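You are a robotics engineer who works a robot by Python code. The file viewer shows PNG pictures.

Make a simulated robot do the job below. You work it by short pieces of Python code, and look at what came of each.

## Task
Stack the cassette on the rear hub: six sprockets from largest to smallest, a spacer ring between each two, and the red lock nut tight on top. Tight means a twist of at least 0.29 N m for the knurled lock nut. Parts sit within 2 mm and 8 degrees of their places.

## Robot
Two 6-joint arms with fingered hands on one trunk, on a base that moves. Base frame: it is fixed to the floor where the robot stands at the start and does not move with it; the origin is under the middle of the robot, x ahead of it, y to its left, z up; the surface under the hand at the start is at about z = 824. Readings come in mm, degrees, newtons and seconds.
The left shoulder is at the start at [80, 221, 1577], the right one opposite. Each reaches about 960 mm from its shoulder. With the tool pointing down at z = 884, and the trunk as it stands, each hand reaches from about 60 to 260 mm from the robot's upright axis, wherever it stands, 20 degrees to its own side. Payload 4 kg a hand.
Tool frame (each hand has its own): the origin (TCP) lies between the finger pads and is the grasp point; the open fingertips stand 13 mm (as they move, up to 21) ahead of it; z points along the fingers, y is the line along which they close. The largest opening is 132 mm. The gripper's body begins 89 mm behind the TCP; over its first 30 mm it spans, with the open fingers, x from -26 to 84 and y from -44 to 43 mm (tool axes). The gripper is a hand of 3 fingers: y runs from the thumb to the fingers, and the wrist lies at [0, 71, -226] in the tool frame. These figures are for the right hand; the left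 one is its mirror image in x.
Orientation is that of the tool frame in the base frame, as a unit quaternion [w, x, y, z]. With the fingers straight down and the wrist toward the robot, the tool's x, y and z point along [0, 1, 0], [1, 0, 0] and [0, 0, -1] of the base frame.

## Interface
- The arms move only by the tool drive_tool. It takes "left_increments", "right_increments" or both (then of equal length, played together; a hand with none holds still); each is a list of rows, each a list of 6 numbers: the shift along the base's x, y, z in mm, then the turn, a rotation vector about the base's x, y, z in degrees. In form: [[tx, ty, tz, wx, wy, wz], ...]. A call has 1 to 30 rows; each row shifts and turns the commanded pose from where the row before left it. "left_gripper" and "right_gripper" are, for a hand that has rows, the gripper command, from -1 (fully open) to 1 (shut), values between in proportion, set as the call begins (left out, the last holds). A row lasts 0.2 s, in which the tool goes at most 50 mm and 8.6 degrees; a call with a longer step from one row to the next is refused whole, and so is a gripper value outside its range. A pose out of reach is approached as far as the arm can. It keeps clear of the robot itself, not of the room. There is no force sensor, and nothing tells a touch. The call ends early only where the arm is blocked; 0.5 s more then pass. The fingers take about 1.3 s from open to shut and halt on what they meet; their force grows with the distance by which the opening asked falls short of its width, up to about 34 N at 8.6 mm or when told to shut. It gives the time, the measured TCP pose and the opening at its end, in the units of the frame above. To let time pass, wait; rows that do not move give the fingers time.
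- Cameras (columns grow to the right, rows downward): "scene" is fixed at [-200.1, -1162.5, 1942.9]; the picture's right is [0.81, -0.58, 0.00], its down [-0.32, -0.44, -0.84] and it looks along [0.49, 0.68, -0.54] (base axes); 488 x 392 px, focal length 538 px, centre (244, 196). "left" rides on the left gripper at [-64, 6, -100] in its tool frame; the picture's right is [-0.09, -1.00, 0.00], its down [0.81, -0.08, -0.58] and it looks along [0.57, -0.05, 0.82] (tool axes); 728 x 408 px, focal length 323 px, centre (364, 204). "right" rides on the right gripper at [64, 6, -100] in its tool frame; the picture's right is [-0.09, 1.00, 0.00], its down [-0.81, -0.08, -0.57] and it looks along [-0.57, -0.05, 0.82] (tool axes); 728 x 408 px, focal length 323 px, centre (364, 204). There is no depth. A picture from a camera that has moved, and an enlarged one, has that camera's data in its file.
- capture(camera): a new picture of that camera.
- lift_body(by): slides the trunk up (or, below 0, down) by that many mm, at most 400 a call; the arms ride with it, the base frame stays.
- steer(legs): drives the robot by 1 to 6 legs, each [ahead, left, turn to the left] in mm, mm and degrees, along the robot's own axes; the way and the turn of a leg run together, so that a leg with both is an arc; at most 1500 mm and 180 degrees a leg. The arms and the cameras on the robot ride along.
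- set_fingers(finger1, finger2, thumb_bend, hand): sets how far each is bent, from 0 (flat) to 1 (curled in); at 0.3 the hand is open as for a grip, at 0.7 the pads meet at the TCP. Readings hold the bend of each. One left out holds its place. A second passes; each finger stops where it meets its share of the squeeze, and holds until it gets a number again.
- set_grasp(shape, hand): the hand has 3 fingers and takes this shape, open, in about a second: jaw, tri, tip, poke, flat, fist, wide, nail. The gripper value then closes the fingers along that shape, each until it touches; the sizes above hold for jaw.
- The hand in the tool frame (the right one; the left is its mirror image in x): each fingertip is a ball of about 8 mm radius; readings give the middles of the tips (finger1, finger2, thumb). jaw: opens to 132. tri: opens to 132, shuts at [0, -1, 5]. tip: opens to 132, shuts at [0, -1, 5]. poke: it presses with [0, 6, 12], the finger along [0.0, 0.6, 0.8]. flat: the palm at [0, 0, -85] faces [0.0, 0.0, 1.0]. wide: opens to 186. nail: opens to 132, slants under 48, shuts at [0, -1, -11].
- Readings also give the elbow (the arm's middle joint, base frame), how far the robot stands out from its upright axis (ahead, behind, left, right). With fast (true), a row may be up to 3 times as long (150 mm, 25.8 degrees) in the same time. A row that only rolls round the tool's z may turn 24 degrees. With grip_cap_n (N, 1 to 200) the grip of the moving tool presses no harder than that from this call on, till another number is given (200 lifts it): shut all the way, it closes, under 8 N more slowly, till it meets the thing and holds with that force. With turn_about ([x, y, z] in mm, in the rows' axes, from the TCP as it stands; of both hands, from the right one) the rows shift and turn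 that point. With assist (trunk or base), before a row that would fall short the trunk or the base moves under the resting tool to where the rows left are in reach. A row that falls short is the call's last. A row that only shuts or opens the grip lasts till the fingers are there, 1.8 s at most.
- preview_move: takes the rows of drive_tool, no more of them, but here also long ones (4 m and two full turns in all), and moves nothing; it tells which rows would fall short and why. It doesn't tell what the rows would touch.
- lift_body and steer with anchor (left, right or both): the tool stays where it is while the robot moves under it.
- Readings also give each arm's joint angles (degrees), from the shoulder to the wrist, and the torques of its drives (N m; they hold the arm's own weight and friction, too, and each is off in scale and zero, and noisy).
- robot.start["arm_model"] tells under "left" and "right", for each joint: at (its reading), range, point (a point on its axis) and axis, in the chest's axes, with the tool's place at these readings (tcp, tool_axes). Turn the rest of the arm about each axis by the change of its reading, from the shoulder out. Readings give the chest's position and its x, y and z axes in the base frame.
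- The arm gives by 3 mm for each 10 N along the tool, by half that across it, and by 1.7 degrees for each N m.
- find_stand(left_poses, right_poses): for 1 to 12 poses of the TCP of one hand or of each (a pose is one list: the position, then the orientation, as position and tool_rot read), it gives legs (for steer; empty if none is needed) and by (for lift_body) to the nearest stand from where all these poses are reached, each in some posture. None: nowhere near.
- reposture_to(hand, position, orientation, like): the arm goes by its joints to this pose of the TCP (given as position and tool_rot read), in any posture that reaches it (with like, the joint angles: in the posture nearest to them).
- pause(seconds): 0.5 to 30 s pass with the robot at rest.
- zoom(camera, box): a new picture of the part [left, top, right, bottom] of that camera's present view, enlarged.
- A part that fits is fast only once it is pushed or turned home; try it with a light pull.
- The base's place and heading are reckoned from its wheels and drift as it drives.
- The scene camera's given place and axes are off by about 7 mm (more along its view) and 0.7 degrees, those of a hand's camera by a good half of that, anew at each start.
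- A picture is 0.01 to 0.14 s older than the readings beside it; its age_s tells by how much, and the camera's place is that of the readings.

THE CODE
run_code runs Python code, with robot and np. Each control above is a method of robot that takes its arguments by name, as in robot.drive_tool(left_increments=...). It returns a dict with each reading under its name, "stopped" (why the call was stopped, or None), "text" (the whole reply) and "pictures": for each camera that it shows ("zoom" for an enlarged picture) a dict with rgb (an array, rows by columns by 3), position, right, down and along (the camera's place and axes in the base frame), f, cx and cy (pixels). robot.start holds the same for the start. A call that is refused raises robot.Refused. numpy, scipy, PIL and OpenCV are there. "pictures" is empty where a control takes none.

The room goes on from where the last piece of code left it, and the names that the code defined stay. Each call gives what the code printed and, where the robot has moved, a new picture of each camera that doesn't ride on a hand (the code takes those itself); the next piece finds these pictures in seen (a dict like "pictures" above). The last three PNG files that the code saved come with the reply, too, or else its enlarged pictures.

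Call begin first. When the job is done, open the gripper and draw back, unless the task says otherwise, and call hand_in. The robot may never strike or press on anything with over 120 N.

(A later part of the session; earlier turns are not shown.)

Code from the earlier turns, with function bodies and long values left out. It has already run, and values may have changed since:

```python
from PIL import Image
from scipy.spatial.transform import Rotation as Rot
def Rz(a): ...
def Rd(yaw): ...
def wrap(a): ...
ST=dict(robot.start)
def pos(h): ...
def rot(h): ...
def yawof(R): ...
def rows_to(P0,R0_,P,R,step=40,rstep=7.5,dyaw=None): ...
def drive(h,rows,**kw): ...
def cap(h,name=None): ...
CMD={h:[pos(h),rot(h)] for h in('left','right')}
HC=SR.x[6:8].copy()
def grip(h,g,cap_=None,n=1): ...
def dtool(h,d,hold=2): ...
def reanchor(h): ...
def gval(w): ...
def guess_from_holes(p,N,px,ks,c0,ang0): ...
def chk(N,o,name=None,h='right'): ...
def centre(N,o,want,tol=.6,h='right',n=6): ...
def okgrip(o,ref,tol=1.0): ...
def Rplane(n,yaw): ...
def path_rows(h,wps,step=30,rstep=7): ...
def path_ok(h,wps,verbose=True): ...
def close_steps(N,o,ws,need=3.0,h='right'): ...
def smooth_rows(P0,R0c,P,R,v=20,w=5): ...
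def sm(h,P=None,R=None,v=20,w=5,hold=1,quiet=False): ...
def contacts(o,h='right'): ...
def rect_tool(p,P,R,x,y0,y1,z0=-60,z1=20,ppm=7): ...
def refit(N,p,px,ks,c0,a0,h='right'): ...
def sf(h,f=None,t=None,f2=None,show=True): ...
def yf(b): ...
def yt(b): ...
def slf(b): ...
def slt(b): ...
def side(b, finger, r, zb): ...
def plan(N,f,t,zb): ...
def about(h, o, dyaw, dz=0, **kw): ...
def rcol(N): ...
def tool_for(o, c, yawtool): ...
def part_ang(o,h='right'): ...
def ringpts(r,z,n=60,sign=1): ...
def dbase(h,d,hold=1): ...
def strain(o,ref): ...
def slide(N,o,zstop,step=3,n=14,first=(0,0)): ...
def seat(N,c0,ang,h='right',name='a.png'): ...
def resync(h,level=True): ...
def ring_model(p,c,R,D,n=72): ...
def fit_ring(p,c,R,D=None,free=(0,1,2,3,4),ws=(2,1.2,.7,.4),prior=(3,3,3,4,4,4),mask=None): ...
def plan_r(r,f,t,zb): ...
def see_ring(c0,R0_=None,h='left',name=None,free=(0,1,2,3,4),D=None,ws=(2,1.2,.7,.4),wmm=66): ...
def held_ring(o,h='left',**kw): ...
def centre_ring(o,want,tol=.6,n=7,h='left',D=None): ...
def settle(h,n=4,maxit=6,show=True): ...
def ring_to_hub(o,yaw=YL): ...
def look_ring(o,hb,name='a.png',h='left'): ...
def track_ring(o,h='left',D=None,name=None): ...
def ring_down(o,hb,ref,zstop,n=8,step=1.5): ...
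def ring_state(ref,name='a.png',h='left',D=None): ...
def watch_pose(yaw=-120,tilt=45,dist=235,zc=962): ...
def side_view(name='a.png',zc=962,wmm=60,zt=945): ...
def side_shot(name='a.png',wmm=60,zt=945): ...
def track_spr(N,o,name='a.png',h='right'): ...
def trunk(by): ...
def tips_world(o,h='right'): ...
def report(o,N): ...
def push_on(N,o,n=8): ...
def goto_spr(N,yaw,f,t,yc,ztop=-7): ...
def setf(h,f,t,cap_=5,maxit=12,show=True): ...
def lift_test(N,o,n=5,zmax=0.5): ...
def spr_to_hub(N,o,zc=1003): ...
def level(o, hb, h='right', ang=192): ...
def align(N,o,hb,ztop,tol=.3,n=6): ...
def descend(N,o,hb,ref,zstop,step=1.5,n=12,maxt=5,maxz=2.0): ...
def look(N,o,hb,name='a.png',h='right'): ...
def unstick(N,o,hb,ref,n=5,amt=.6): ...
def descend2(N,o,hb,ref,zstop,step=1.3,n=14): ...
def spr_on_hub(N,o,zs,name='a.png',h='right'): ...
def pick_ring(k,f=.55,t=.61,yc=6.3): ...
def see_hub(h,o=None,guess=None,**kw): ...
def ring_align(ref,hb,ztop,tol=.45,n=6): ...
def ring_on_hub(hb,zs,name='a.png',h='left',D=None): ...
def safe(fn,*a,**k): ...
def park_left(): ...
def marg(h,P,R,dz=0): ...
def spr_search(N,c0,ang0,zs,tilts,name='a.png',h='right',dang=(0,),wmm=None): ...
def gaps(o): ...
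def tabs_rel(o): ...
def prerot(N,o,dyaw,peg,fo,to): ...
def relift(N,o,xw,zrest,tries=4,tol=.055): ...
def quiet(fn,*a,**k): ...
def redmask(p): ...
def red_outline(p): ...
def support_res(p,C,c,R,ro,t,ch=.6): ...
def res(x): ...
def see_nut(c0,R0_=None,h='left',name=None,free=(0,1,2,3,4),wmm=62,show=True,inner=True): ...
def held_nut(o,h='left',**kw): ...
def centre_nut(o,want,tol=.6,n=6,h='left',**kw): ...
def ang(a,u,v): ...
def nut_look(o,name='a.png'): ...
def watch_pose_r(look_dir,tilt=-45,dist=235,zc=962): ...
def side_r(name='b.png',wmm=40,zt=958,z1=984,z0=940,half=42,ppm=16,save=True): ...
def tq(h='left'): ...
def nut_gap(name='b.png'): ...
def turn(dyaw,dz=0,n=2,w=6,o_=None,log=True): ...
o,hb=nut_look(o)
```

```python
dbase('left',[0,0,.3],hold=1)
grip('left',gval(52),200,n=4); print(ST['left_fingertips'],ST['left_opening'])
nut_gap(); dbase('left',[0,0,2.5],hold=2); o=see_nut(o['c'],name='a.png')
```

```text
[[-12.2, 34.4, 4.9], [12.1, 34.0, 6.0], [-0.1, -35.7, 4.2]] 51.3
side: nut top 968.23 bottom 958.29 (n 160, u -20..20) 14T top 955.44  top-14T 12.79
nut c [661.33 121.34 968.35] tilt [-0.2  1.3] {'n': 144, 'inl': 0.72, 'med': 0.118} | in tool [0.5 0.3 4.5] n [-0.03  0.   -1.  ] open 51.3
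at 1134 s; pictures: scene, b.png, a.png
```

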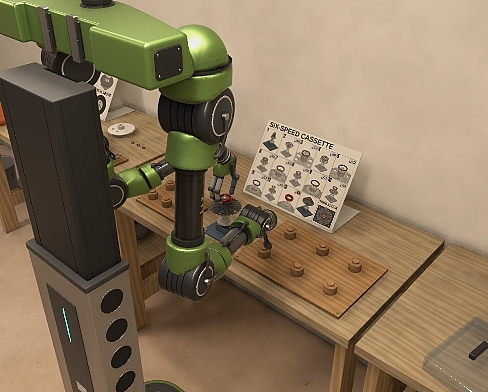

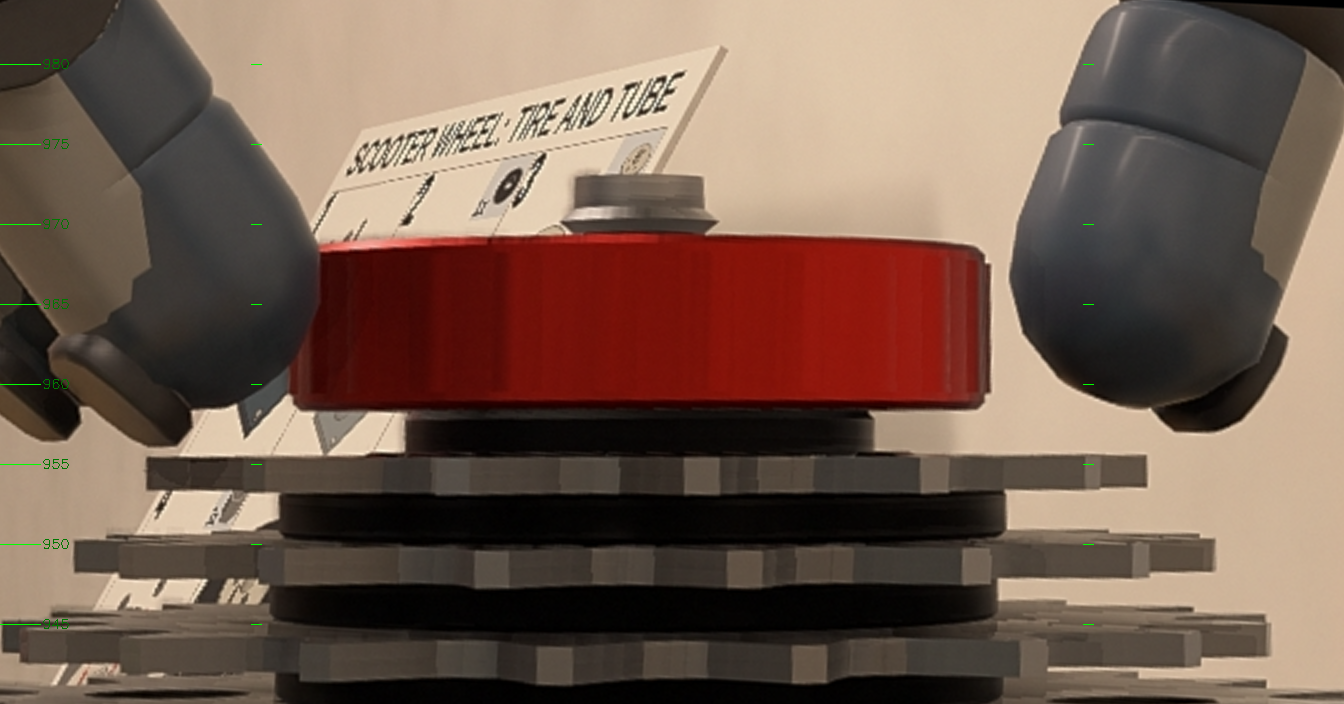

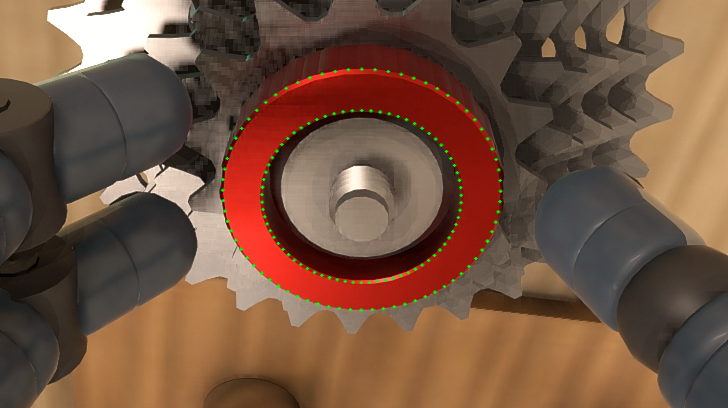

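```python
def back(Y=-90):
    global o
    reanchor('left'); P,R=CMD['left']; c_=P+R@o['ct']; R2=Rd(Y); ct=np.array([0,.7,o['ct'][2]])
    y0=yawof(R); n=int(np.ceil(abs(wrap(Y-y0))/8))
    rows=rows_to(P,R,c_-R2@ct,R2,40,8)+[[0.]*6]*2
    drive('left',rows); CMD['left']=[c_-R2@ct,R2]
    o=see_nut(o['c'],free=(0,1,2),show=False)
def regrip(zw,cap_,tol=.55):
    global o
    for k in range(6):
        e=o['ct']-[0,.7,zw]
        if np.abs(e[:2]).max()<tol+.15 and -.35<e[2]<tol: break
        dtool('left',e*.8); o=see_nut(o['c'],free=(0,1,2),show=False)
    c0=o['ct'].copy()
    grip('left',1,cap_,n=1); drive('left',[[0.]*6]*3)
    o=see_nut(o['c'],free=(0,1,2),show=False)
    print('grip at',c0.round(2),'->',o['ct'].round(2),'inl',o['inf']['inl'],ST['left_fingertips'],ST['left_opening'],'tq',tq()[4:])
def release():
    global o
    grip('left',gval(52),200,n=3); o=see_nut(o['c'],free=(0,1,2),show=False)
    if o['ct'][2]<ZCL: dtool('left',[0,0,o['ct'][2]-ZCL-.3]); o=see_nut(o['c'],free=(0,1,2),show=False)
    return nut_gap()
ZCL=4.2
o=see_nut(o['c'],free=(0,1,2))
back(); regrip(3.2,9); side_r('a.png')
turn(-76,-.2,n=4,w=5); g=release()
```

```text
nut c [661.12 121.99 969.59] tilt [0. 0.] {'n': 144, 'inl': 0.76, 'med': 0.085} | in tool [-0.18  0.35  3.26] n [-0.    0.01 -1.  ] open 51.3
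grip at [-0.    1.06  2.88] -> [0.03 1.05 2.93] inl 0.71 [[-11.9, 26.4, 5.2], [12.0, 26.7, 5.6], [-0.3, -25.9, 4.0]] 37.2 tq [-0.33  0.03  0.23]
   yaw -109.0 err [ 2.1 -0.6  1.2] [ 0.23 -0.04  0.7 ] tq [ 0.15 -0.33 -0.1 ] [[-11.8, 25.1, 4.9], [12.2, 26.6, 4.4], [0.4, -27.2, 2.4]] 37.8 
   yaw -128.0 err [ 2.  -0.1  1.5] [0.29 0.14 0.66] tq [-0.09 -0.08 -0.06] [[-11.8, 25.1, 4.9], [12.2, 26.6, 4.4], [0.4, -27.2, 2.4]] 37.7 
   yaw -147.0 err [ 1.4 -0.4  2.3] [ 0.3  -0.16  0.69] tq [0.38 0.54 0.35] [[-11.8, 25.1, 4.9], [12.2, 26.6, 4.4], [0.4, -27.2, 2.4]] 37.6 
   yaw -166.0 err [1.4 0.  2.3] [ 0.36 -0.28  0.7 ] tq [0.23 0.02 0.18] [[-11.8, 25.1, 4.9], [12.2, 26.6, 4.4], [0.4, -27.2, 2.4]] 37.6 
side: nut top 968.10 bottom 958.17 (n 161, u -20..20) 14T top 955.56  top-14T 12.53
at 1150 s; pictures: scene, a.png, b.png
```

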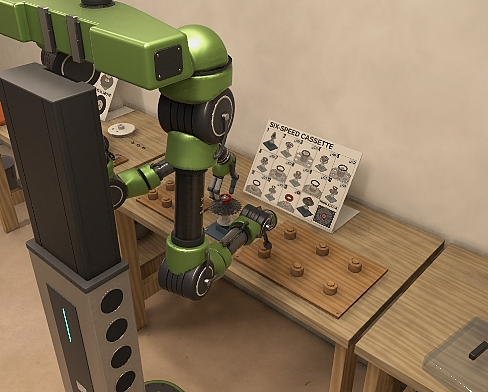

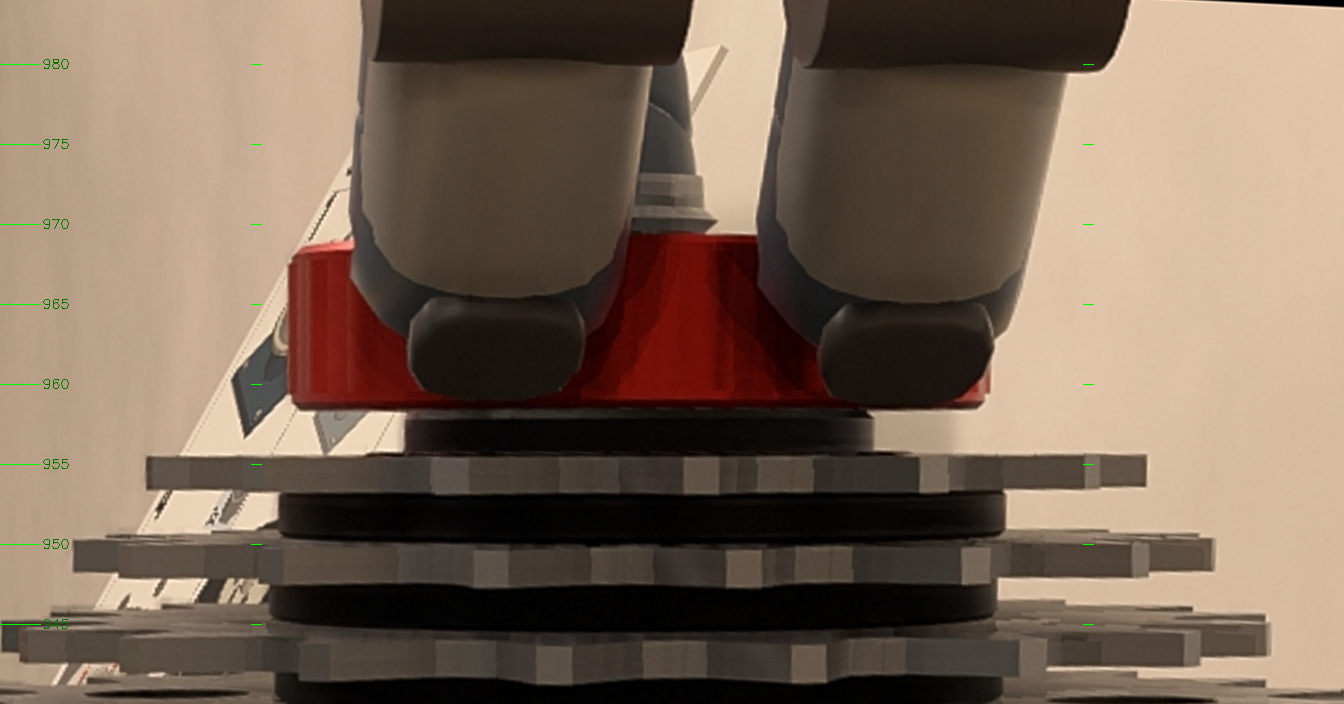

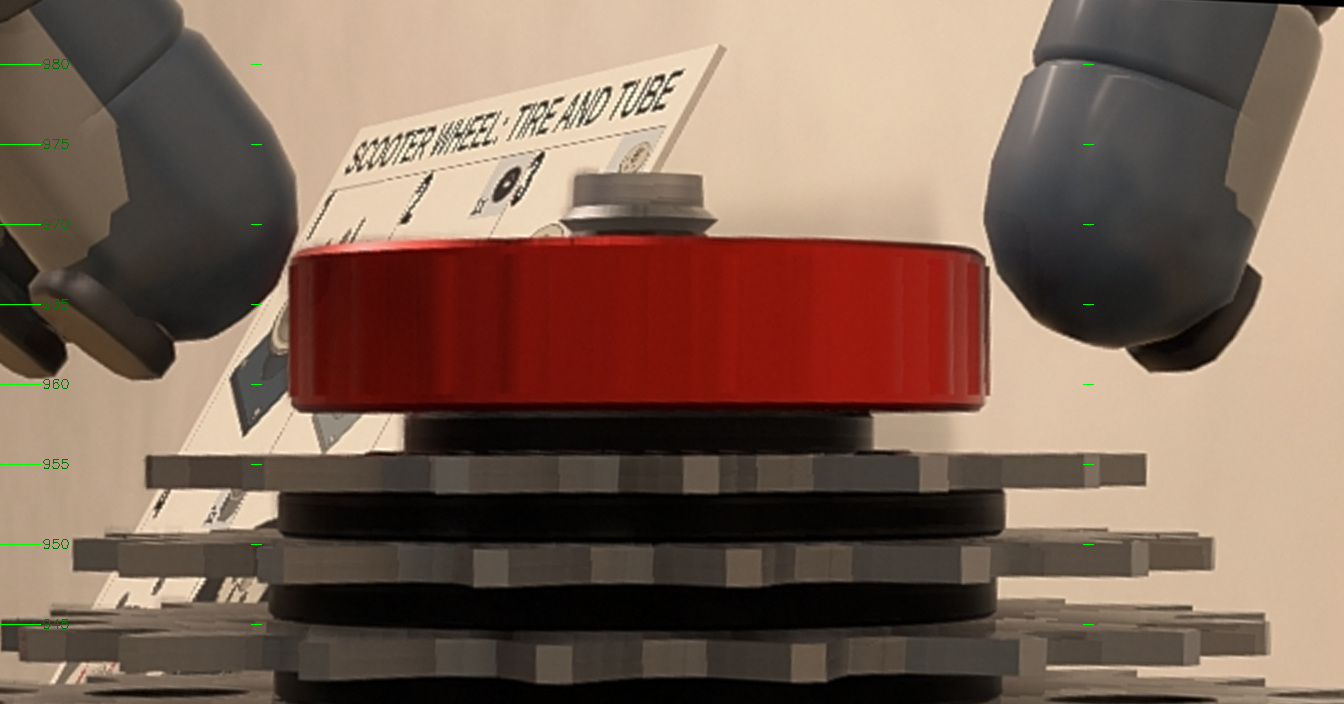

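```python
def stroke(cap_=9,A=-79,Y=-88,n=2,w=6):
    global g,ZCL
    gap=g-10.0; zw=max(1.8,3.5-gap); ZCL=zw+.8
    back(Y); regrip(zw,cap_); turn(A,-.25,n=n,w=w); g=release(); return g
for i in range(4):
    g0=g; stroke(); print('== stroke',i,'gap %.2f'%(g-10),'step %.2f'%(g0-g),'t',ST['t'])
    if g0-g<.05: break
```

```text
grip at [0.52 0.12 2.03] -> [0.61 0.   1.93] inl 0.75 [[-12.5, 25.0, 5.9], [12.3, 26.3, 5.4], [-0.1, -28.1, 4.5]] 37.5 tq [-0.39 -0.01  0.21]
   yaw -127.5 err [-0.6  0.3  0.6] [-0.04 -0.11  0.56] tq [-0.67  0.46  0.07] [[-12.5, 25.0, 5.9], [12.3, 26.3, 5.4], [-0.2, -27.3, 3.0]] 37.5 
   yaw -167.0 err [-0.6 -0.   1.2] [-0.03 -0.41  0.4 ] tq [-0.84  0.94 -0.2 ] [[-12.5, 25.0, 5.9], [12.3, 26.3, 5.4], [0.2, -27.3, 3.8]] 36.5 
side: nut top 967.89 bottom 957.93 (n 161, u -20..20) 14T top 955.50  top-14T 12.39
== stroke 0 gap 2.39 step 0.15 t 1162.5
grip at [0.25 0.63 1.69] -> [0.09 0.86 1.49] inl 0.72 [[-11.8, 26.4, 5.6], [11.9, 26.4, 6.1], [-0.3, -27.1, 4.9]] 35.8 tq [-0.41 -0.05  0.15]
   yaw -127.5 err [-0.4 -0.1  0.1] [0.4  0.11 0.67] tq [-0.38  0.25  0.06] [[-11.8, 26.4, 5.6], [11.9, 26.4, 6.1], [-0.3, -27.1, 4.9]] 35.1 
   yaw -167.0 err [-0.2 -0.5 -0.5] [ 0.13 -0.39  0.56] tq [ 0.28 -0.1   0.11] [[-12.0, 24.8, 4.7], [12.3, 24.7, 5.5], [-0.3, -27.1, 4.9]] 35.3 
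side: nut top 967.63 bottom 957.68 (n 161, u -20..20) 14T top 955.44  top-14T 12.19
== stroke 1 gap 2.19 step 0.20 t 1175.3
grip at [0.41 0.61 1.59] -> [0.44 0.78 1.28] inl 0.75 [[-11.7, 25.8, 5.5], [11.6, 25.7, 6.1], [0.4, -26.8, 3.8]] 35.8 tq [-0.42 -0.12  0.16]
   yaw -127.5 err [ 0.7  1.5 -0.6] [0.29 0.14 0.78] tq [0.15 0.65 0.33] [[-11.9, 25.0, 5.1], [12.6, 26.0, 5.4], [0.4, -26.8, 3.8]] 35.2 
   yaw -167.0 err [ 2.   0.3 -1.3] [ 0.25 -0.05  0.56] tq [0.21 0.61 0.15] [[-11.9, 25.0, 5.1], [12.6, 26.0, 5.4], [0.4, -26.8, 3.8]] 35.2 
side: nut top 967.48 bottom 957.64 (n 161, u -20..20) 14T top 955.56  top-14T 11.92
== stroke 2 gap 1.92 step 0.27 t 1188.4
grip at [-0.31  0.93  2.17] -> [-0.3   0.93  1.9 ] inl 0.72 [[-12.5, 25.7, 5.4], [12.2, 25.7, 5.4], [0.6, -26.5, 3.5]] 35.6 tq [-0.39 -0.14  0.14]
   yaw -127.5 err [1.3 0.3 1.2] [ 0.18 -0.18  0.88] tq [-0.15 -0.34 -0.01] [[-12.5, 25.7, 5.4], [12.2, 25.7, 5.4], [0.9, -27.2, 4.1]] 35.6 
   yaw -167.0 err [0.4 0.8 0. ] [ 0.18 -0.14  0.49] tq [ 0.12 -0.01  0.08] [[-11.4, 24.8, 5.6], [12.2, 25.7, 5.4], [0.9, -27.2, 4.1]] 35.5 
side: nut top 967.25 bottom 957.53 (n 161, u -20..20) 14T top 955.56  top-14T 11.69
== stroke 3 gap 1.69 step 0.23 t 1201.0
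at 1201 s; pictures: scene, b.png
```

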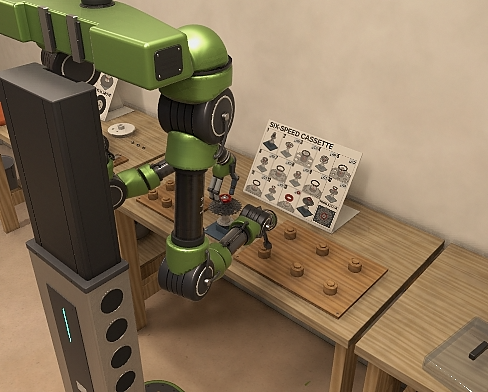

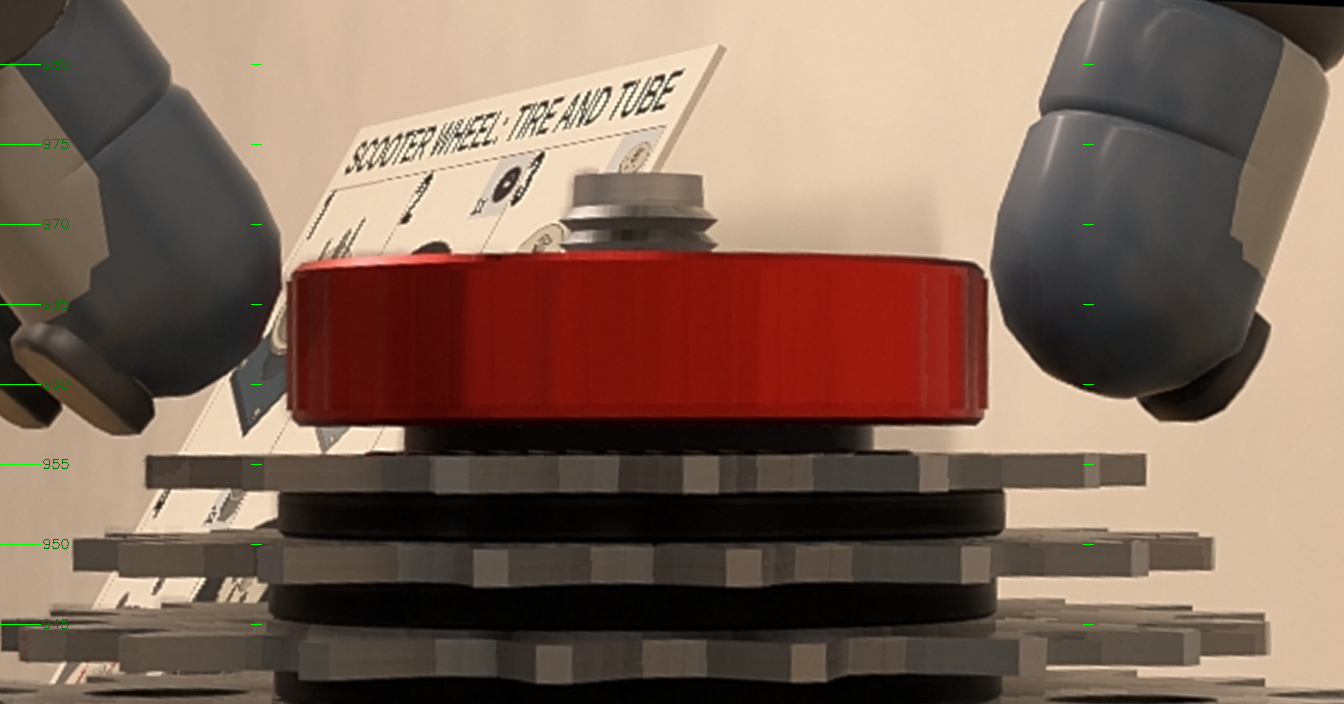

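```python
for i in range(6):
    g0=g; stroke(); print('== stroke',i,'gap %.2f'%(g-10),'step %.2f'%(g0-g),'t',ST['t'])
    if g0-g<.03 or g-10<.4: break
```

```text
grip at [-0.59  1.16  2.12] -> [-0.52  1.04  1.85] inl 0.71 [[-12.3, 25.9, 4.6], [12.2, 25.5, 5.0], [0.1, -26.8, 3.8]] 36.5 tq [-0.56 -0.07  0.18]
   yaw -127.5 err [ 0.9 -1.2  1.9] [0.44 0.21 0.67] tq [0.08 0.53 0.18] [[-12.3, 25.9, 4.6], [11.9, 25.2, 5.3], [0.1, -26.8, 3.8]] 36.5 
   yaw -167.0 err [-0.1 -1.7  1.1] [ 0.27 -0.21  0.65] tq [0.58 0.03 0.26] [[-12.3, 24.4, 5.0], [11.9, 25.2, 5.3], [-0.9, -27.7, 3.7]] 36.4 
side: nut top 966.97 bottom 957.26 (n 161, u -20..20) 14T top 955.44  top-14T 11.53
== stroke 0 gap 1.53 step 0.16 t 1213.4
grip at [-0.42  1.12  2.46] -> [-0.33  0.59  2.03] inl 0.73 [[-11.4, 26.7, 5.3], [11.7, 25.9, 4.9], [0.7, -27.4, 3.8]] 35.3 tq [-0.64  0.    0.21]
   yaw -127.5 err [ 0.2 -1.  -1.4] [0.18 0.18 0.67] tq [-0.4   0.08  0.07] [[-11.5, 25.0, 5.0], [11.6, 24.9, 5.5], [0.7, -27.4, 3.8]] 35.7 
   yaw -167.0 err [ 0.9  0.  -0.4] [ 0.25 -0.05  0.4 ] tq [0.19 0.64 0.24] [[-12.4, 25.5, 4.6], [12.3, 26.1, 5.1], [0.7, -27.4, 3.8]] 35.6 
side: nut top 966.76 bottom 957.07 (n 161, u -20..20) 14T top 955.50  top-14T 11.26
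== stroke 1 gap 1.26 step 0.26 t 1226.0
grip at [-0.05  0.48  2.12] -> [-0.09  0.53  1.94] inl 0.73 [[-11.9, 25.9, 4.8], [12.1, 26.4, 5.0], [-0.7, -27.7, 4.3]] 35.7 tq [-0.36 -0.09  0.12]
   yaw -127.5 err [-0.9  2.6 -1. ] [ 0.11 -0.04  0.41] tq [ 0.1  -0.21 -0.02] [[-11.7, 25.6, 4.5], [12.1, 26.4, 5.0], [-0.7, -27.7, 4.3]] 35.7 
   yaw -167.0 err [-0.4  2.   0.9] [ 0.29 -0.38  0.49] tq [ 0.52 -0.11  0.25] [[-11.7, 25.6, 4.5], [12.3, 24.3, 5.4], [-0.7, -27.7, 4.3]] 35.8 
side: nut top 966.52 bottom 956.89 (n 161, u -20..20) 14T top 955.44  top-14T 11.08
== stroke 2 gap 1.08 step 0.18 t 1242.5
grip at [0.37 0.76 2.47] -> [0.59 0.75 1.86] inl 0.73 [[-11.8, 24.8, 5.2], [12.4, 27.2, 4.5], [-0.7, -27.0, 5.1]] 36.9 tq [-0.38 -0.09  0.16]
   yaw -127.5 err [1.5 0.2 1.2] [ 0.03 -0.25  0.67] tq [-0.36  0.33  0.05] [[-11.6, 26.0, 5.4], [11.4, 26.0, 4.7], [-0.7, -27.0, 5.1]] 36.5 
   yaw -167.0 err [2.  0.6 0.3] [-0.03 -0.41  0.65] tq [-0.47  0.85 -0.1 ] [[-11.6, 26.0, 5.4], [12.5, 27.0, 5.8], [0.1, -26.3, 4.0]] 36.1 
side: nut top 966.33 bottom 956.71 (n 161, u -20..20) 14T top 955.50  top-14T 10.83
== stroke 3 gap 0.83 step 0.26 t 1254.9
grip at [-0.69  0.7   2.54] -> [-0.2   0.38  2.6 ] inl 0.74 [[-12.7, 25.8, 4.6], [11.7, 26.0, 5.8], [0.1, -27.3, 4.5]] 37.1 tq [-0.47 -0.04  0.2 ]
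   yaw -127.5 err [-0.1  0.2  1.9] [ 0.14 -0.29  0.52] tq [-0.34 -0.35 -0.05] [[-12.7, 25.8, 4.6], [11.7, 26.0, 5.8], [0.1, -27.3, 4.5]] 35.1 
   yaw -167.0 err [0.  0.6 1.9] [ 0.32 -0.7   0.81] tq [-0.12 -0.54 -0.05] [[-11.9, 23.7, 5.6], [11.7, 24.6, 5.2], [0.1, -27.9, 4.2]] 35.7 
side: nut top 966.16 bottom 956.49 (n 161, u -20..20) 14T top 955.50  top-14T 10.66
== stroke 4 gap 0.66 step 0.17 t 1267.7
grip at [0.34 1.38 3.04] -> [1.02 0.87 2.55] inl 0.75 [[-12.2, 26.2, 5.3], [11.8, 27.2, 4.4], [0.0, -26.3, 3.7]] 36.4 tq [-0.49 -0.07  0.22]
   yaw -127.5 err [-0.3  0.3  0.7] [0.29 0.14 0.52] tq [-0.19  1.02  0.33] [[-11.4, 25.7, 4.5], [11.8, 27.2, 4.4], [0.0, -26.3, 3.7]] 36.1 
   yaw -167.0 err [ 0.3 -0.8  0.7] [ 0.27 -0.21  0.56] tq [0.46 0.93 0.28] [[-11.4, 25.7, 4.5], [11.6, 25.6, 5.1], [0.0, -26.3, 3.7]] 36.1 
side: nut top 965.93 bottom 956.26 (n 160, u -20..20) 14T top 955.62  top-14T 10.30
== stroke 5 gap 0.30 step 0.36 t 1280.9
at 1281 s; pictures: scene, b.png
```

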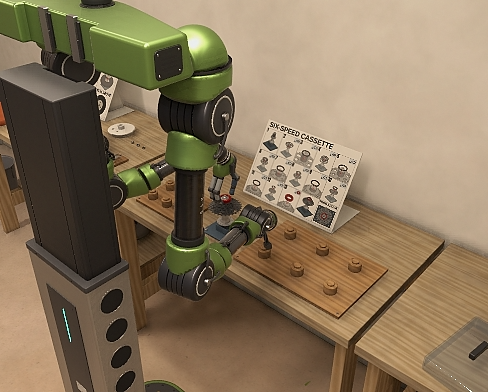

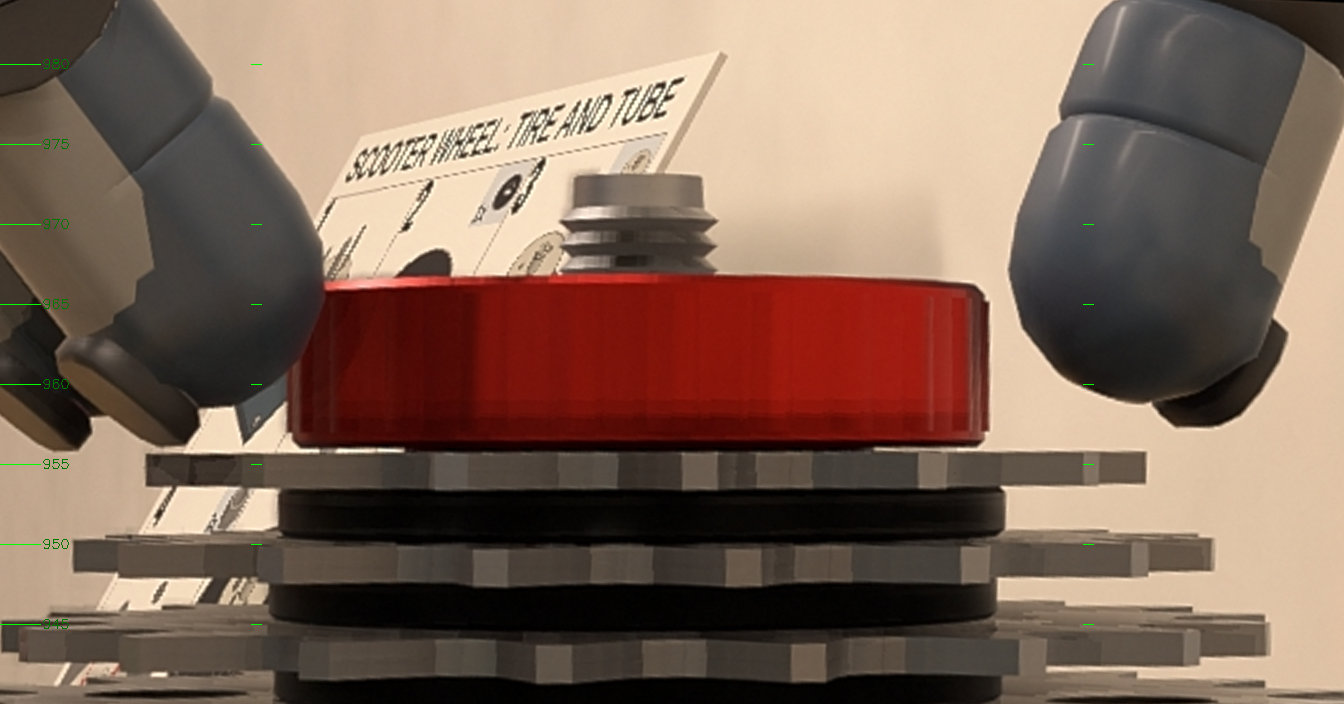

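```python
AM=robot.start['arm_model']['left']; print(AM.keys() if isinstance(AM,dict) else type(AM)); print(str(AM)[:1500]); print(ST['chest axes'])
g0=g; stroke(n=4); print('gap %.2f'%(g-10),'step %.2f'%(g0-g))
```

```text
dict_keys(['at', 'range', 'point', 'axis', 'slides', 'tcp', 'tool_axes'])
{'at': [40.87, 31.86, 0.0, 53.55, -27.56, -114.95, -46.01], 'range': [[-107.0, 107.0], [-66.0, 124.0], [0.0, 0.0], [2.0, 147.0], [-164.0, 164.0], [-115.0, 115.0], [-172.0, 172.0]], 'point': [[74.7, 218.7, 104.3], [75.0, 218.8, 0.7], [120.2, 257.8, -94.7], [250.0, 369.8, -297.1], [330.3, 439.3, -343.3], [505.7, 591.0, -361.2], [461.0, 591.1, -415.0]], 'axis': [[-0.0032, -0.0013, 1.0], [0.6543, -0.7562, 0.0011], [0.0, 0.0, 0.0], [0.6543, -0.7562, 0.0011], [-0.754, -0.6523, 0.0768], [0.5536, -0.6941, -0.4603], [0.6386, -0.001, 0.7695]], 'slides': [False, False, False, False, False, False, False], 'tcp': [436.2, 591.3, -587.2], 'tool_axes': [[0.0001, 1.0, 0.0012], [1.0, -0.0001, 0.0055], [0.0055, 0.0012, -1.0]]}
[[0.9781, 0.2082, -0.0014], [-0.2082, 0.9781, 0.0001], [0.0014, 0.0002, 1.0]]
grip at [-0.27  0.28  3.41] -> [-0.15  0.55  3.28] inl 0.73 [[-11.8, 25.2, 6.0], [12.1, 25.9, 5.0], [0.4, -26.3, 3.8]] 35.5 tq [-0.11 -0.1   0.16]
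   yaw -107.7 err [1.1 0.1 1.7] [0.38 0.17 0.95] tq [-0.3  -0.18 -0.08] [[-11.8, 25.2, 6.0], [12.1, 25.9, 5.0], [0.4, -26.3, 3.8]] 35.3 
   yaw -127.5 err [1.1 0.3 1.9] [ 0.47 -0.04  0.52] tq [-0.01 -0.18  0.01] [[-11.8, 25.2, 6.0], [12.1, 25.9, 5.0], [0.7, -26.2, 4.2]] 35.3 
   yaw -147.2 err [1.1 0.3 2. ] [ 0.25 -0.27  0.38] tq [-0.01 -0.19  0.05] [[-11.8, 25.2, 6.0], [11.7, 24.9, 4.7], [-0.1, -26.4, 4.3]] 35.2 
   yaw -167.0 err [0.9 0.4 2.3] [ 0.29 -0.38  0.49] tq [ 0.29 -0.1   0.17] [[-11.5, 23.5, 5.5], [11.7, 24.9, 4.7], [-0.1, -26.4, 4.3]] 36.1 
side: nut top 965.77 bottom 956.14 (n 161, u -20..20) 14T top 955.75  top-14T 10.02
gap 0.02 step 0.28
at 1295 s; pictures: scene, b.png
```

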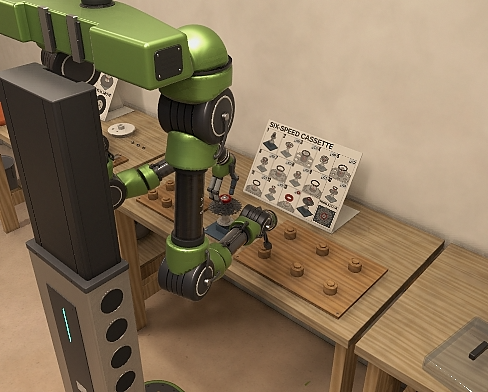

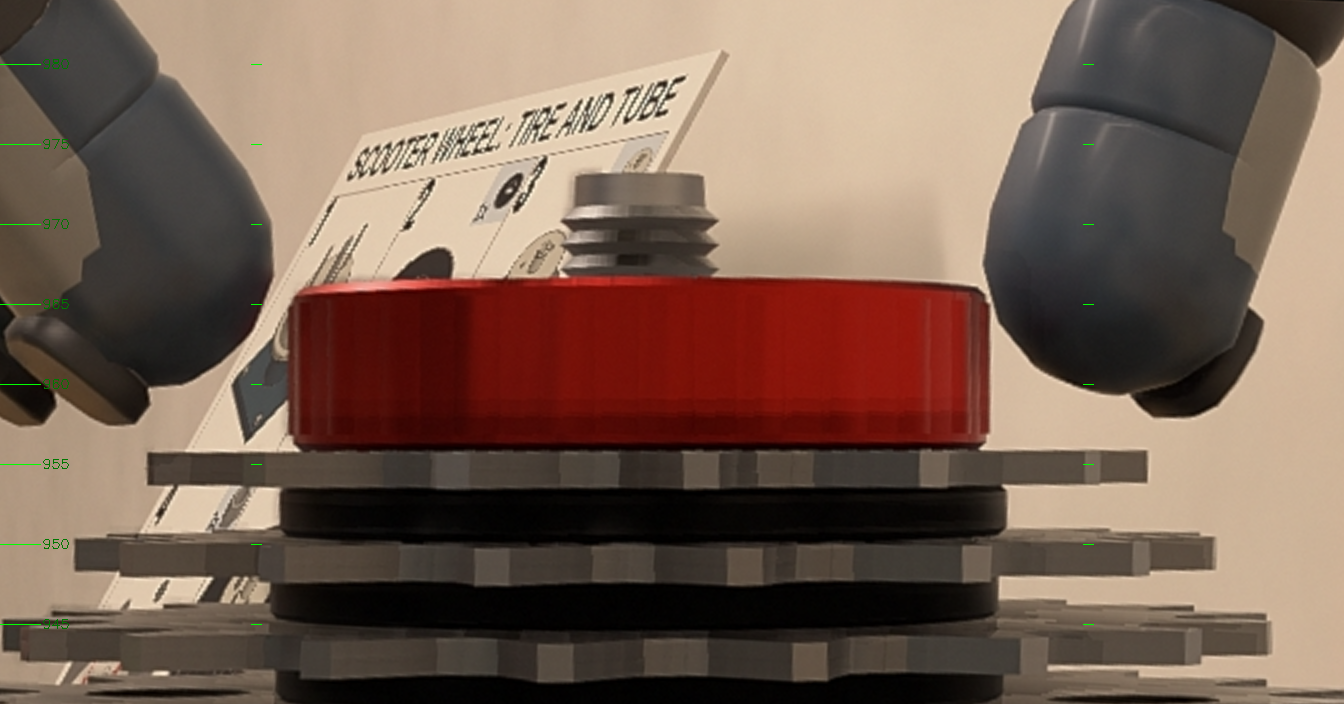

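```python
def jac(q):
    pts=np.array(AM['point'],float); axs=np.array(AM['axis'],float); tcp=np.array(AM['tcp'],float); at=np.array(AM['at'])
    R=np.eye(3); t=np.zeros(3); A=[];P_=[]
    for i in range(7):
        a=R@axs[i]; p_=R@pts[i]+t; A.append(a); P_.append(p_)
        if np.linalg.norm(axs[i])>.5:
            Ri=Rot.from_rotvec(a/np.linalg.norm(a)*np.radians(q[i]-at[i])).as_matrix(); R=Ri@R; t=Ri@(t-p_)+p_
    T=R@tcp+t
    return np.array([np.r_[np.cross(A[i],(T-P_[i])/1000),A[i]] for i in (0,1,3,4,5,6)])  # tau = J @ [F,M] (chest axes), what the arm exerts
def step_turn(d,dz=0):
    P,R=CMD['left']; c_=P+R@CT; R2=Rz(d)@R; P2=c_+[0,0,dz]-R2@CT
    n=max(1,int(np.ceil(abs(d)/2.5)))
    r=drive('left',rows_to(P,R,P2,R2,40,abs(d)/n+1e-6)+[[0.]*6]); CMD['left']=[P2,R2]
    er=Rot.from_matrix(rot('left')@R2.T).as_rotvec(degrees=True)
    return dict(yaw=yawof(R2),q=np.array(ST['left_joint angles']),tau=tq()[[0,1,3,4,5,6]],er=er,ep=pos('left')-P2,tips=np.array(ST['left_fingertips']),stopped=r.get('stopped'))
CT=np.array([0,.7,3.4])
back(-88); print(o['ct'])
if o['ct'][2]<4.0: dtool('left',[0,0,o['ct'][2]-4.3])
DRY=[step_turn(-4) for i in range(20)]
Yd=np.array([d['yaw'] for d in DRY]); Td=np.array([d['tau'] for d in DRY]); Ed=np.array([d['er'] for d in DRY])
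PT=[np.polyfit(Yd+128,Td[:,j],2) for j in range(6)]; PE=np.polyfit(Yd+128,Ed[:,2],1)
tau0=lambda y:np.array([np.polyval(p_,y+128) for p_ in PT])
SD=np.array([Td[i]-tau0(Yd[i]) for i in range(len(Yd))]).std(0); print('sd',SD.round(3),'yaw err sd',(Ed[:,2]-np.polyval(PE,Yd+128)).std(),PE)
def wrench(d): return np.linalg.solve(jac(d['q']),d['tau']-tau0(d['yaw']))
Wd=np.array([wrench(d) for d in DRY]); print('wrench sd',Wd.std(0).round(2)); print(Td.round(2))
```

```text
[-2.17  1.7   3.88]
sd [0.32 0.4  0.26 0.05 0.06 0.04] yaw err sd 0.14798568612475374 [0.   0.68]
wrench sd [1.57 0.95 0.61 0.25 0.33 0.13]
[[-0.13 12.09  6.93 -0.39  0.03  0.2 ]
 [ 0.31 11.7   6.61 -0.37  0.07  0.19]
 [ 0.64 11.65  7.33 -0.27  0.07  0.18]
 [ 1.23 12.17  7.13 -0.31  0.04  0.14]
 [ 1.19 11.22  7.25 -0.35  0.07  0.16]
 [ 0.9  10.95  7.17 -0.37  0.23  0.13]
 [ 0.7  11.85  6.78 -0.27  0.23  0.19]
 [ 0.81 10.54  7.27 -0.31  0.26  0.15]
 [ 0.42 10.17  7.38 -0.44  0.27  0.09]
 [ 0.92  9.83  7.37 -0.28  0.24  0.07]
 [ 1.03 10.33  7.23 -0.23  0.34  0.13]
 [ 0.85  9.96  7.47 -0.29  0.36  0.18]
 [ 1.13  9.66  7.92 -0.2   0.42  0.1 ]
 [ 0.97  9.08  7.48 -0.14  0.41  0.13]
 [ 0.49  9.69  7.91 -0.27  0.29  0.24]
 [ 0.46  9.38  7.77 -0.17  0.47  0.17]
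 [ 1.13  8.91  7.89 -0.13  0.5   0.13]
 [ 0.01  9.04  7.6  -0.15  0.34  0.14]
 [ 0.25  9.6   7.03 -0.08  0.45  0.14]
 [ 0.75  9.87  7.12  0.01  0.58  0.13]]
at 1315 s; pictures: scene, 3730_zoom.png
```

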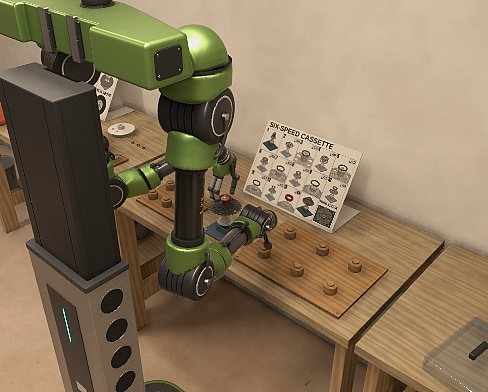

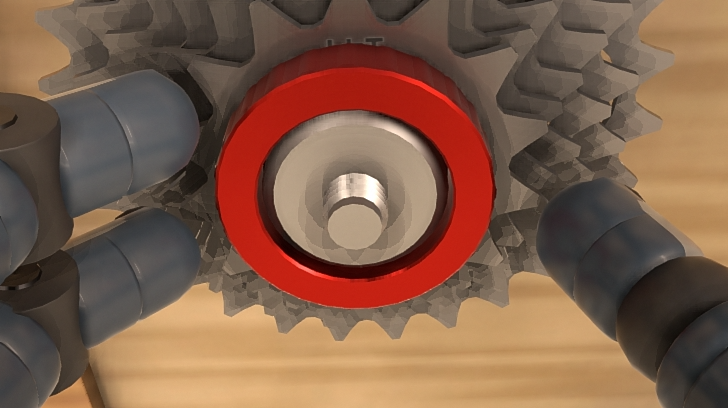

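```python
def tighten(nmax=20,d=-4,lim=.55,pics=False):
    L=[]; hi=0
    for i in range(nmax):
        if yawof(CMD['left'][1])+d<-168.5 or yawof(CMD['left'][1])>0: break
        s_=step_turn(d); w_=wrench(s_); m1=-w_[5]; m2=(s_['er'][2]-np.polyval(PE,s_['yaw']+128))/1.7
        s_['m']=(m1,m2); L.append(s_)
        if pics: s_['img']=side_r(None)[0]
        print('yaw %.0f twist: torques %.2f, wind-up %.2f | F'%(s_['yaw'],m1,m2),w_[:3].round(1),'ep',s_['ep'].round(1),'tips',s_['tips'][:,1:].ravel(),s_['stopped'] or '')
        hi=hi+1 if (m1+m2)/2>lim else 0
        if hi>=2 or (m1+m2)/2>lim+.3 or s_['stopped']: break
    return L
o=see_nut(o['c'],free=(0,1,2)); back(-88); regrip(3.3,14); side_r('a.png')
L1=tighten(); side_r('b.png');
```

```text
nut c [662.7  121.49 967.4 ] tilt [0. 0.] {'n': 144, 'inl': 0.78, 'med': 0.062} | in tool [0.65 1.97 4.12] n [ 0. -0. -1.] open 52.1
grip at [0.02 1.54 3.25] -> [-0.    1.44  3.36] inl 0.76 [[-11.8, 25.6, 5.7], [12.2, 25.8, 5.1], [0.4, -26.2, 4.1]] 35.6 tq [-0.38 -0.01  0.17]
yaw -92 twist: torques 0.20, wind-up 0.03 | F [-4.3 -1.3 -1.5] ep [-2.1  1.4  0.4] tips [ 25.2   5.2  25.8   5.1 -26.2   4.1] 
yaw -96 twist: torques 0.21, wind-up 0.16 | F [-4.8 -1.3 -1. ] ep [-1.4  1.2  0.9] tips [ 25.2   5.2  25.8   5.1 -26.2   4.1] 
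yaw -100 twist: torques 0.10, wind-up 0.09 | F [-2.2 -0.6 -3.2] ep [-1.2  1.3  0.6] tips [ 25.2   5.2  25.8   5.1 -26.2   4.1] 
yaw -104 twist: torques 0.04, wind-up 0.21 | F [-1.7 -1.  -2.6] ep [-1.2  1.3  0.8] tips [ 25.2   5.2  25.8   5.1 -26.2   4.1] 
yaw -108 twist: torques 0.02, wind-up 0.04 | F [-4.4 -3.4 -1.1] ep [-1.3  1.3  1. ] tips [ 25.2   5.2  25.8   5.1 -26.2   4.1] 
yaw -112 twist: torques 0.02, wind-up 0.07 | F [-3.3 -3.4 -2.8] ep [-1.2  1.2  1. ] tips [ 25.2   5.2  25.8   5.1 -26.2   4.1] 
yaw -116 twist: torques 0.03, wind-up 0.15 | F [-2.5 -1.3  0. ] ep [-1.1  1.1  1.3] tips [ 25.2   5.2  25.8   5.1 -26.2   4.1] 
yaw -120 twist: torques -0.06, wind-up -0.00 | F [-3.3 -1.1 -1.4] ep [-1.3  1.5  1.1] tips [ 25.2   5.2  25.8   5.1 -26.2   4.1] 
yaw -124 twist: torques 0.03, wind-up 0.26 | F [-3.3 -1.4 -1.6] ep [-1.3  1.1  1.2] tips [ 25.2   5.2  24.4   4.8 -26.2   4.1] 
yaw -128 twist: torques 0.08, wind-up 0.14 | F [-2.   0.3  0.5] ep [-1.1  0.5  1.2] tips [ 25.2   5.2  24.4   4.8 -26.2   4.1] 
yaw -132 twist: torques -0.07, wind-up 0.06 | F [-3.7 -1.6 -1.8] ep [-1.2  0.6  1.1] tips [ 23.7   5.7  24.4   4.8 -26.2   4.1] 
yaw -136 twist: torques 0.11, wind-up -0.13 | F [-3.1  1.  -1.8] ep [-1.   0.7  1.2] tips [ 23.7   5.7  24.4   4.8 -26.2   4.1] 
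yaw -140 twist: torques 0.06, wind-up 0.17 | F [-6.5 -1.  -0.8] ep [-1.3  0.5  1.3] tips [ 23.7   5.7  24.4   4.8 -27.5   3.9] 
yaw -144 twist: torques -0.22, wind-up 0.05 | F [-4.2 -1.9 -0.9] ep [-1.3  0.6  1.4] tips [ 23.7   5.7  24.4   4.8 -27.5   3.9] 
yaw -148 twist: torques 0.16, wind-up -0.04 | F [-4.1  1.5 -3.8] ep [-1.2  0.7  1.2] tips [ 23.7   5.7  24.4   4.8 -27.5   3.9] 
yaw -152 twist: torques 0.29, wind-up 0.09 | F [-4.4  1.8 -1. ] ep [-1.1  0.5  1.4] tips [ 23.7   5.7  24.4   4.8 -27.5   3.9] 
yaw -156 twist: torques 0.19, wind-up 0.04 | F [-5.3  1.8 -1.3] ep [-1.3  0.6  1.6] tips [ 23.7   5.7  24.4   4.8 -27.5   3.9] 
yaw -160 twist: torques -0.04, wind-up 0.06 | F [ 1.8  0.3 -5.7] ep [-0.4  1.4  2. ] tips [ 26.    5.3  24.4   4.8 -27.5   3.9] 
yaw -164 twist: torques 0.24, wind-up 0.09 | F [-2.7  1.  -4.3] ep [-0.6  1.9  2. ] tips [ 24.6   4.6  24.4   4.8 -27.5   3.9] 
yaw -168 twist: torques 0.11, wind-up 0.09 | F [-2.9 -0.4 -4.4] ep [-1.8  2.3  2.5] tips [ 23.8   3.7  24.5   3.3 -27.5   3.9]
at 1342 s; pictures: scene, a.png, b.png
```

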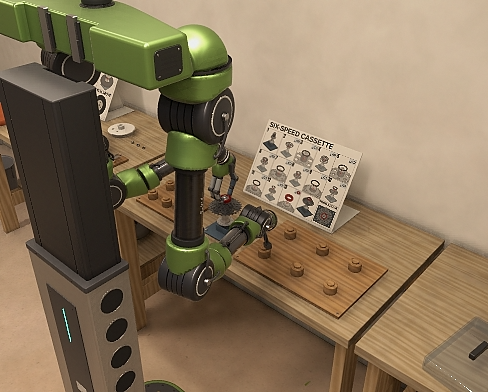

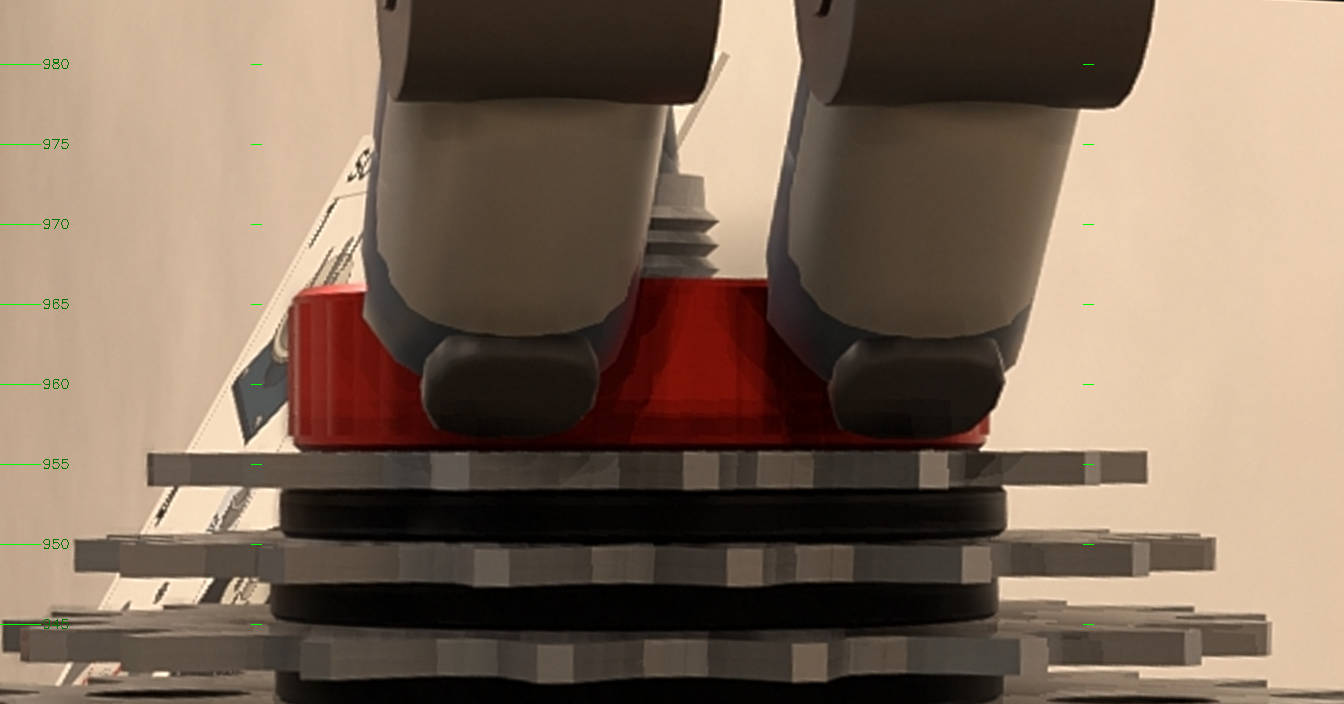

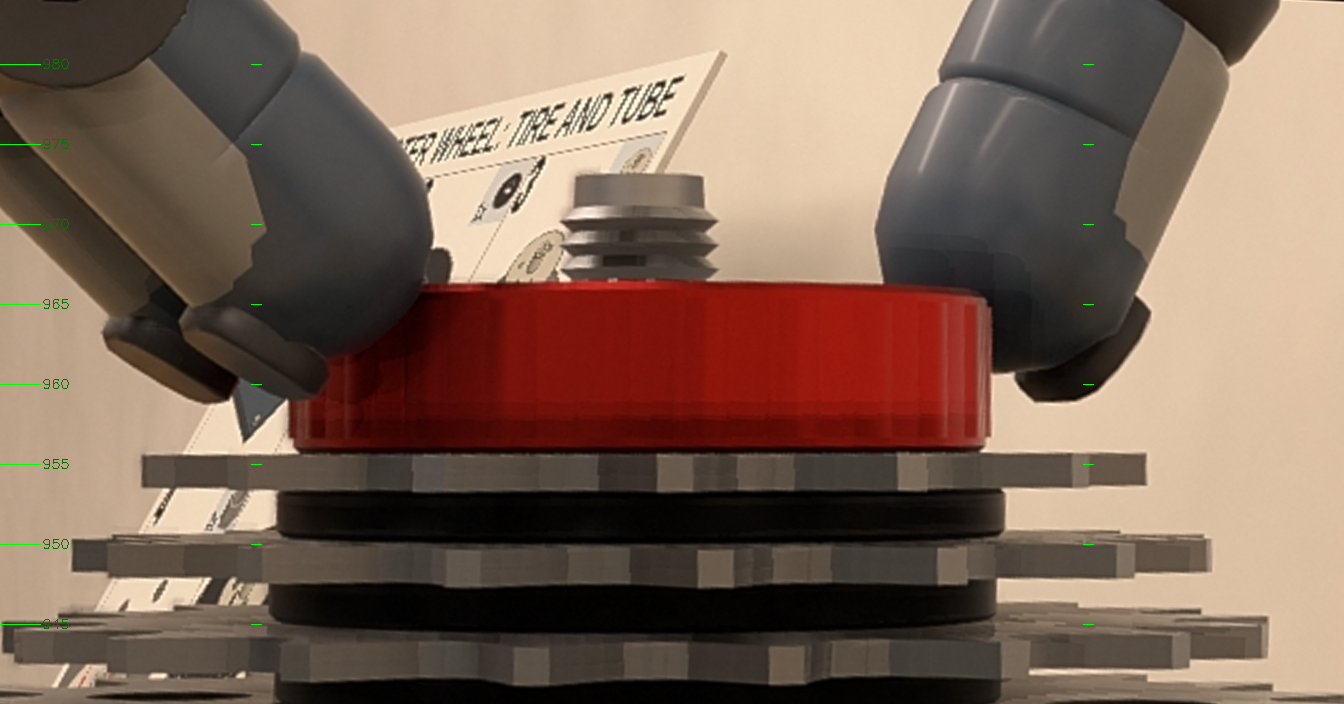

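```python
def step_turn(d,dz=None):
    if dz is None: dz=DZS
    P,R=CMD['left']; c_=P+R@CT; R2=Rz(d)@R; P2=c_+[0,0,dz]-R2@CT
    n=max(1,int(np.ceil(abs(d)/2.5)))
    r=drive('left',rows_to(P,R,P2,R2,40,abs(d)/n+1e-6)+[[0.]*6]); CMD['left']=[P2,R2]
    er=Rot.from_matrix(rot('left')@R2.T).as_rotvec(degrees=True)
    return dict(yaw=yawof(R2),q=np.array(ST['left_joint angles']),tau=tq()[[0,1,3,4,5,6]],er=er,ep=pos('left')-P2,tips=np.array(ST['left_fingertips']),stopped=r.get('stopped'))
DZS=-.08; ZCL=4.0
g=release(); back(-108); regrip(3.0,20,tol=.4); side_r('a.png')
L2=tighten(nmax=12,d=-3,pics=True); side_r('b.png');
```

```text
side: nut top 965.56 bottom 955.91 (n 161, u -20..20) 14T top 955.56  top-14T 10.00
grip at [-0.17  0.8   3.28] -> [-0.12  0.81  3.15] inl 0.76 [[-12.9, 25.4, 4.9], [11.2, 25.7, 5.3], [-0.4, -25.4, 2.7]] 36.2 tq [-0.39 -0.02  0.05]
yaw -111 twist: torques 0.07, wind-up 0.10 | F [-1.  -2.  -0.7] ep [-0.1 -0.5  0.4] tips [ 25.4   4.9  25.7   5.3 -25.4   2.7] 
yaw -114 twist: torques 0.10, wind-up 0.15 | F [-0.3 -2.1 -2. ] ep [-0.  -0.7  0.4] tips [ 25.4   4.9  25.2   5.4 -25.4   2.7] 
yaw -117 twist: torques 0.14, wind-up -0.02 | F [0.5 1.  0.2] ep [ 0.1 -0.5  1. ] tips [ 25.4   4.9  25.2   5.4 -24.    3.1] 
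yaw -120 twist: torques -0.24, wind-up -0.07 | F [ 6.2  1.  -8.1] ep [-0.5 -1.5  3.5] tips [ 22.    3.8  22.3   3.5 -20.5   1.9] 
yaw -123 twist: torques -0.12, wind-up 0.03 | F [ 5.6 -0.6 -9.9] ep [-0.5 -1.7  3.6] tips [ 22.    3.8  21.1   4.7 -20.5   1.9] 
yaw -126 twist: torques -0.10, wind-up 0.18 | F [ 5.   0.  -9.2] ep [-0.4 -1.4  3.7] tips [ 22.    3.8  22.1   4.  -19.    1.6] 
yaw -129 twist: torques -0.12, wind-up 0.02 | F [ 6.4  0.5 -9.5] ep [-0.4 -1.4  3.8] tips [ 22.    3.8  22.1   4.  -19.    1.6] 
yaw -132 twist: torques 0.17, wind-up 0.06 | F [ 4.4  2.2 -8.3] ep [-0.4 -1.3  3.9] tips [ 22.    3.8  22.1   4.  -19.    1.6] 
yaw -135 twist: torques -0.16, wind-up 0.10 | F [ 6.7  1.7 -9.9] ep [-0.4 -1.3  4.1] tips [ 22.    3.8  22.1   4.  -19.    1.6] 
yaw -138 twist: torques 0.22, wind-up 0.02 | F [ 1.7  3.8 -7.4] ep [-0.4 -1.2  4.2] tips [ 22.    3.8  22.1   4.  -19.    1.6] 
yaw -141 twist: torques 0.17, wind-up 0.16 | F [ 1.6  2.4 -6. ] ep [-0.6 -1.4  4.2] tips [ 22.    3.8  22.1   4.  -20.3   1.5] 
yaw -144 twist: torques 0.09, wind-up 0.05 | F [ 3.3  1.6 -8.2] ep [-0.7 -1.4  4.3] tips [ 22.    3.8  22.1   4.  -20.3   1.5]
at 1358 s; pictures: scene, a.png, b.png
```

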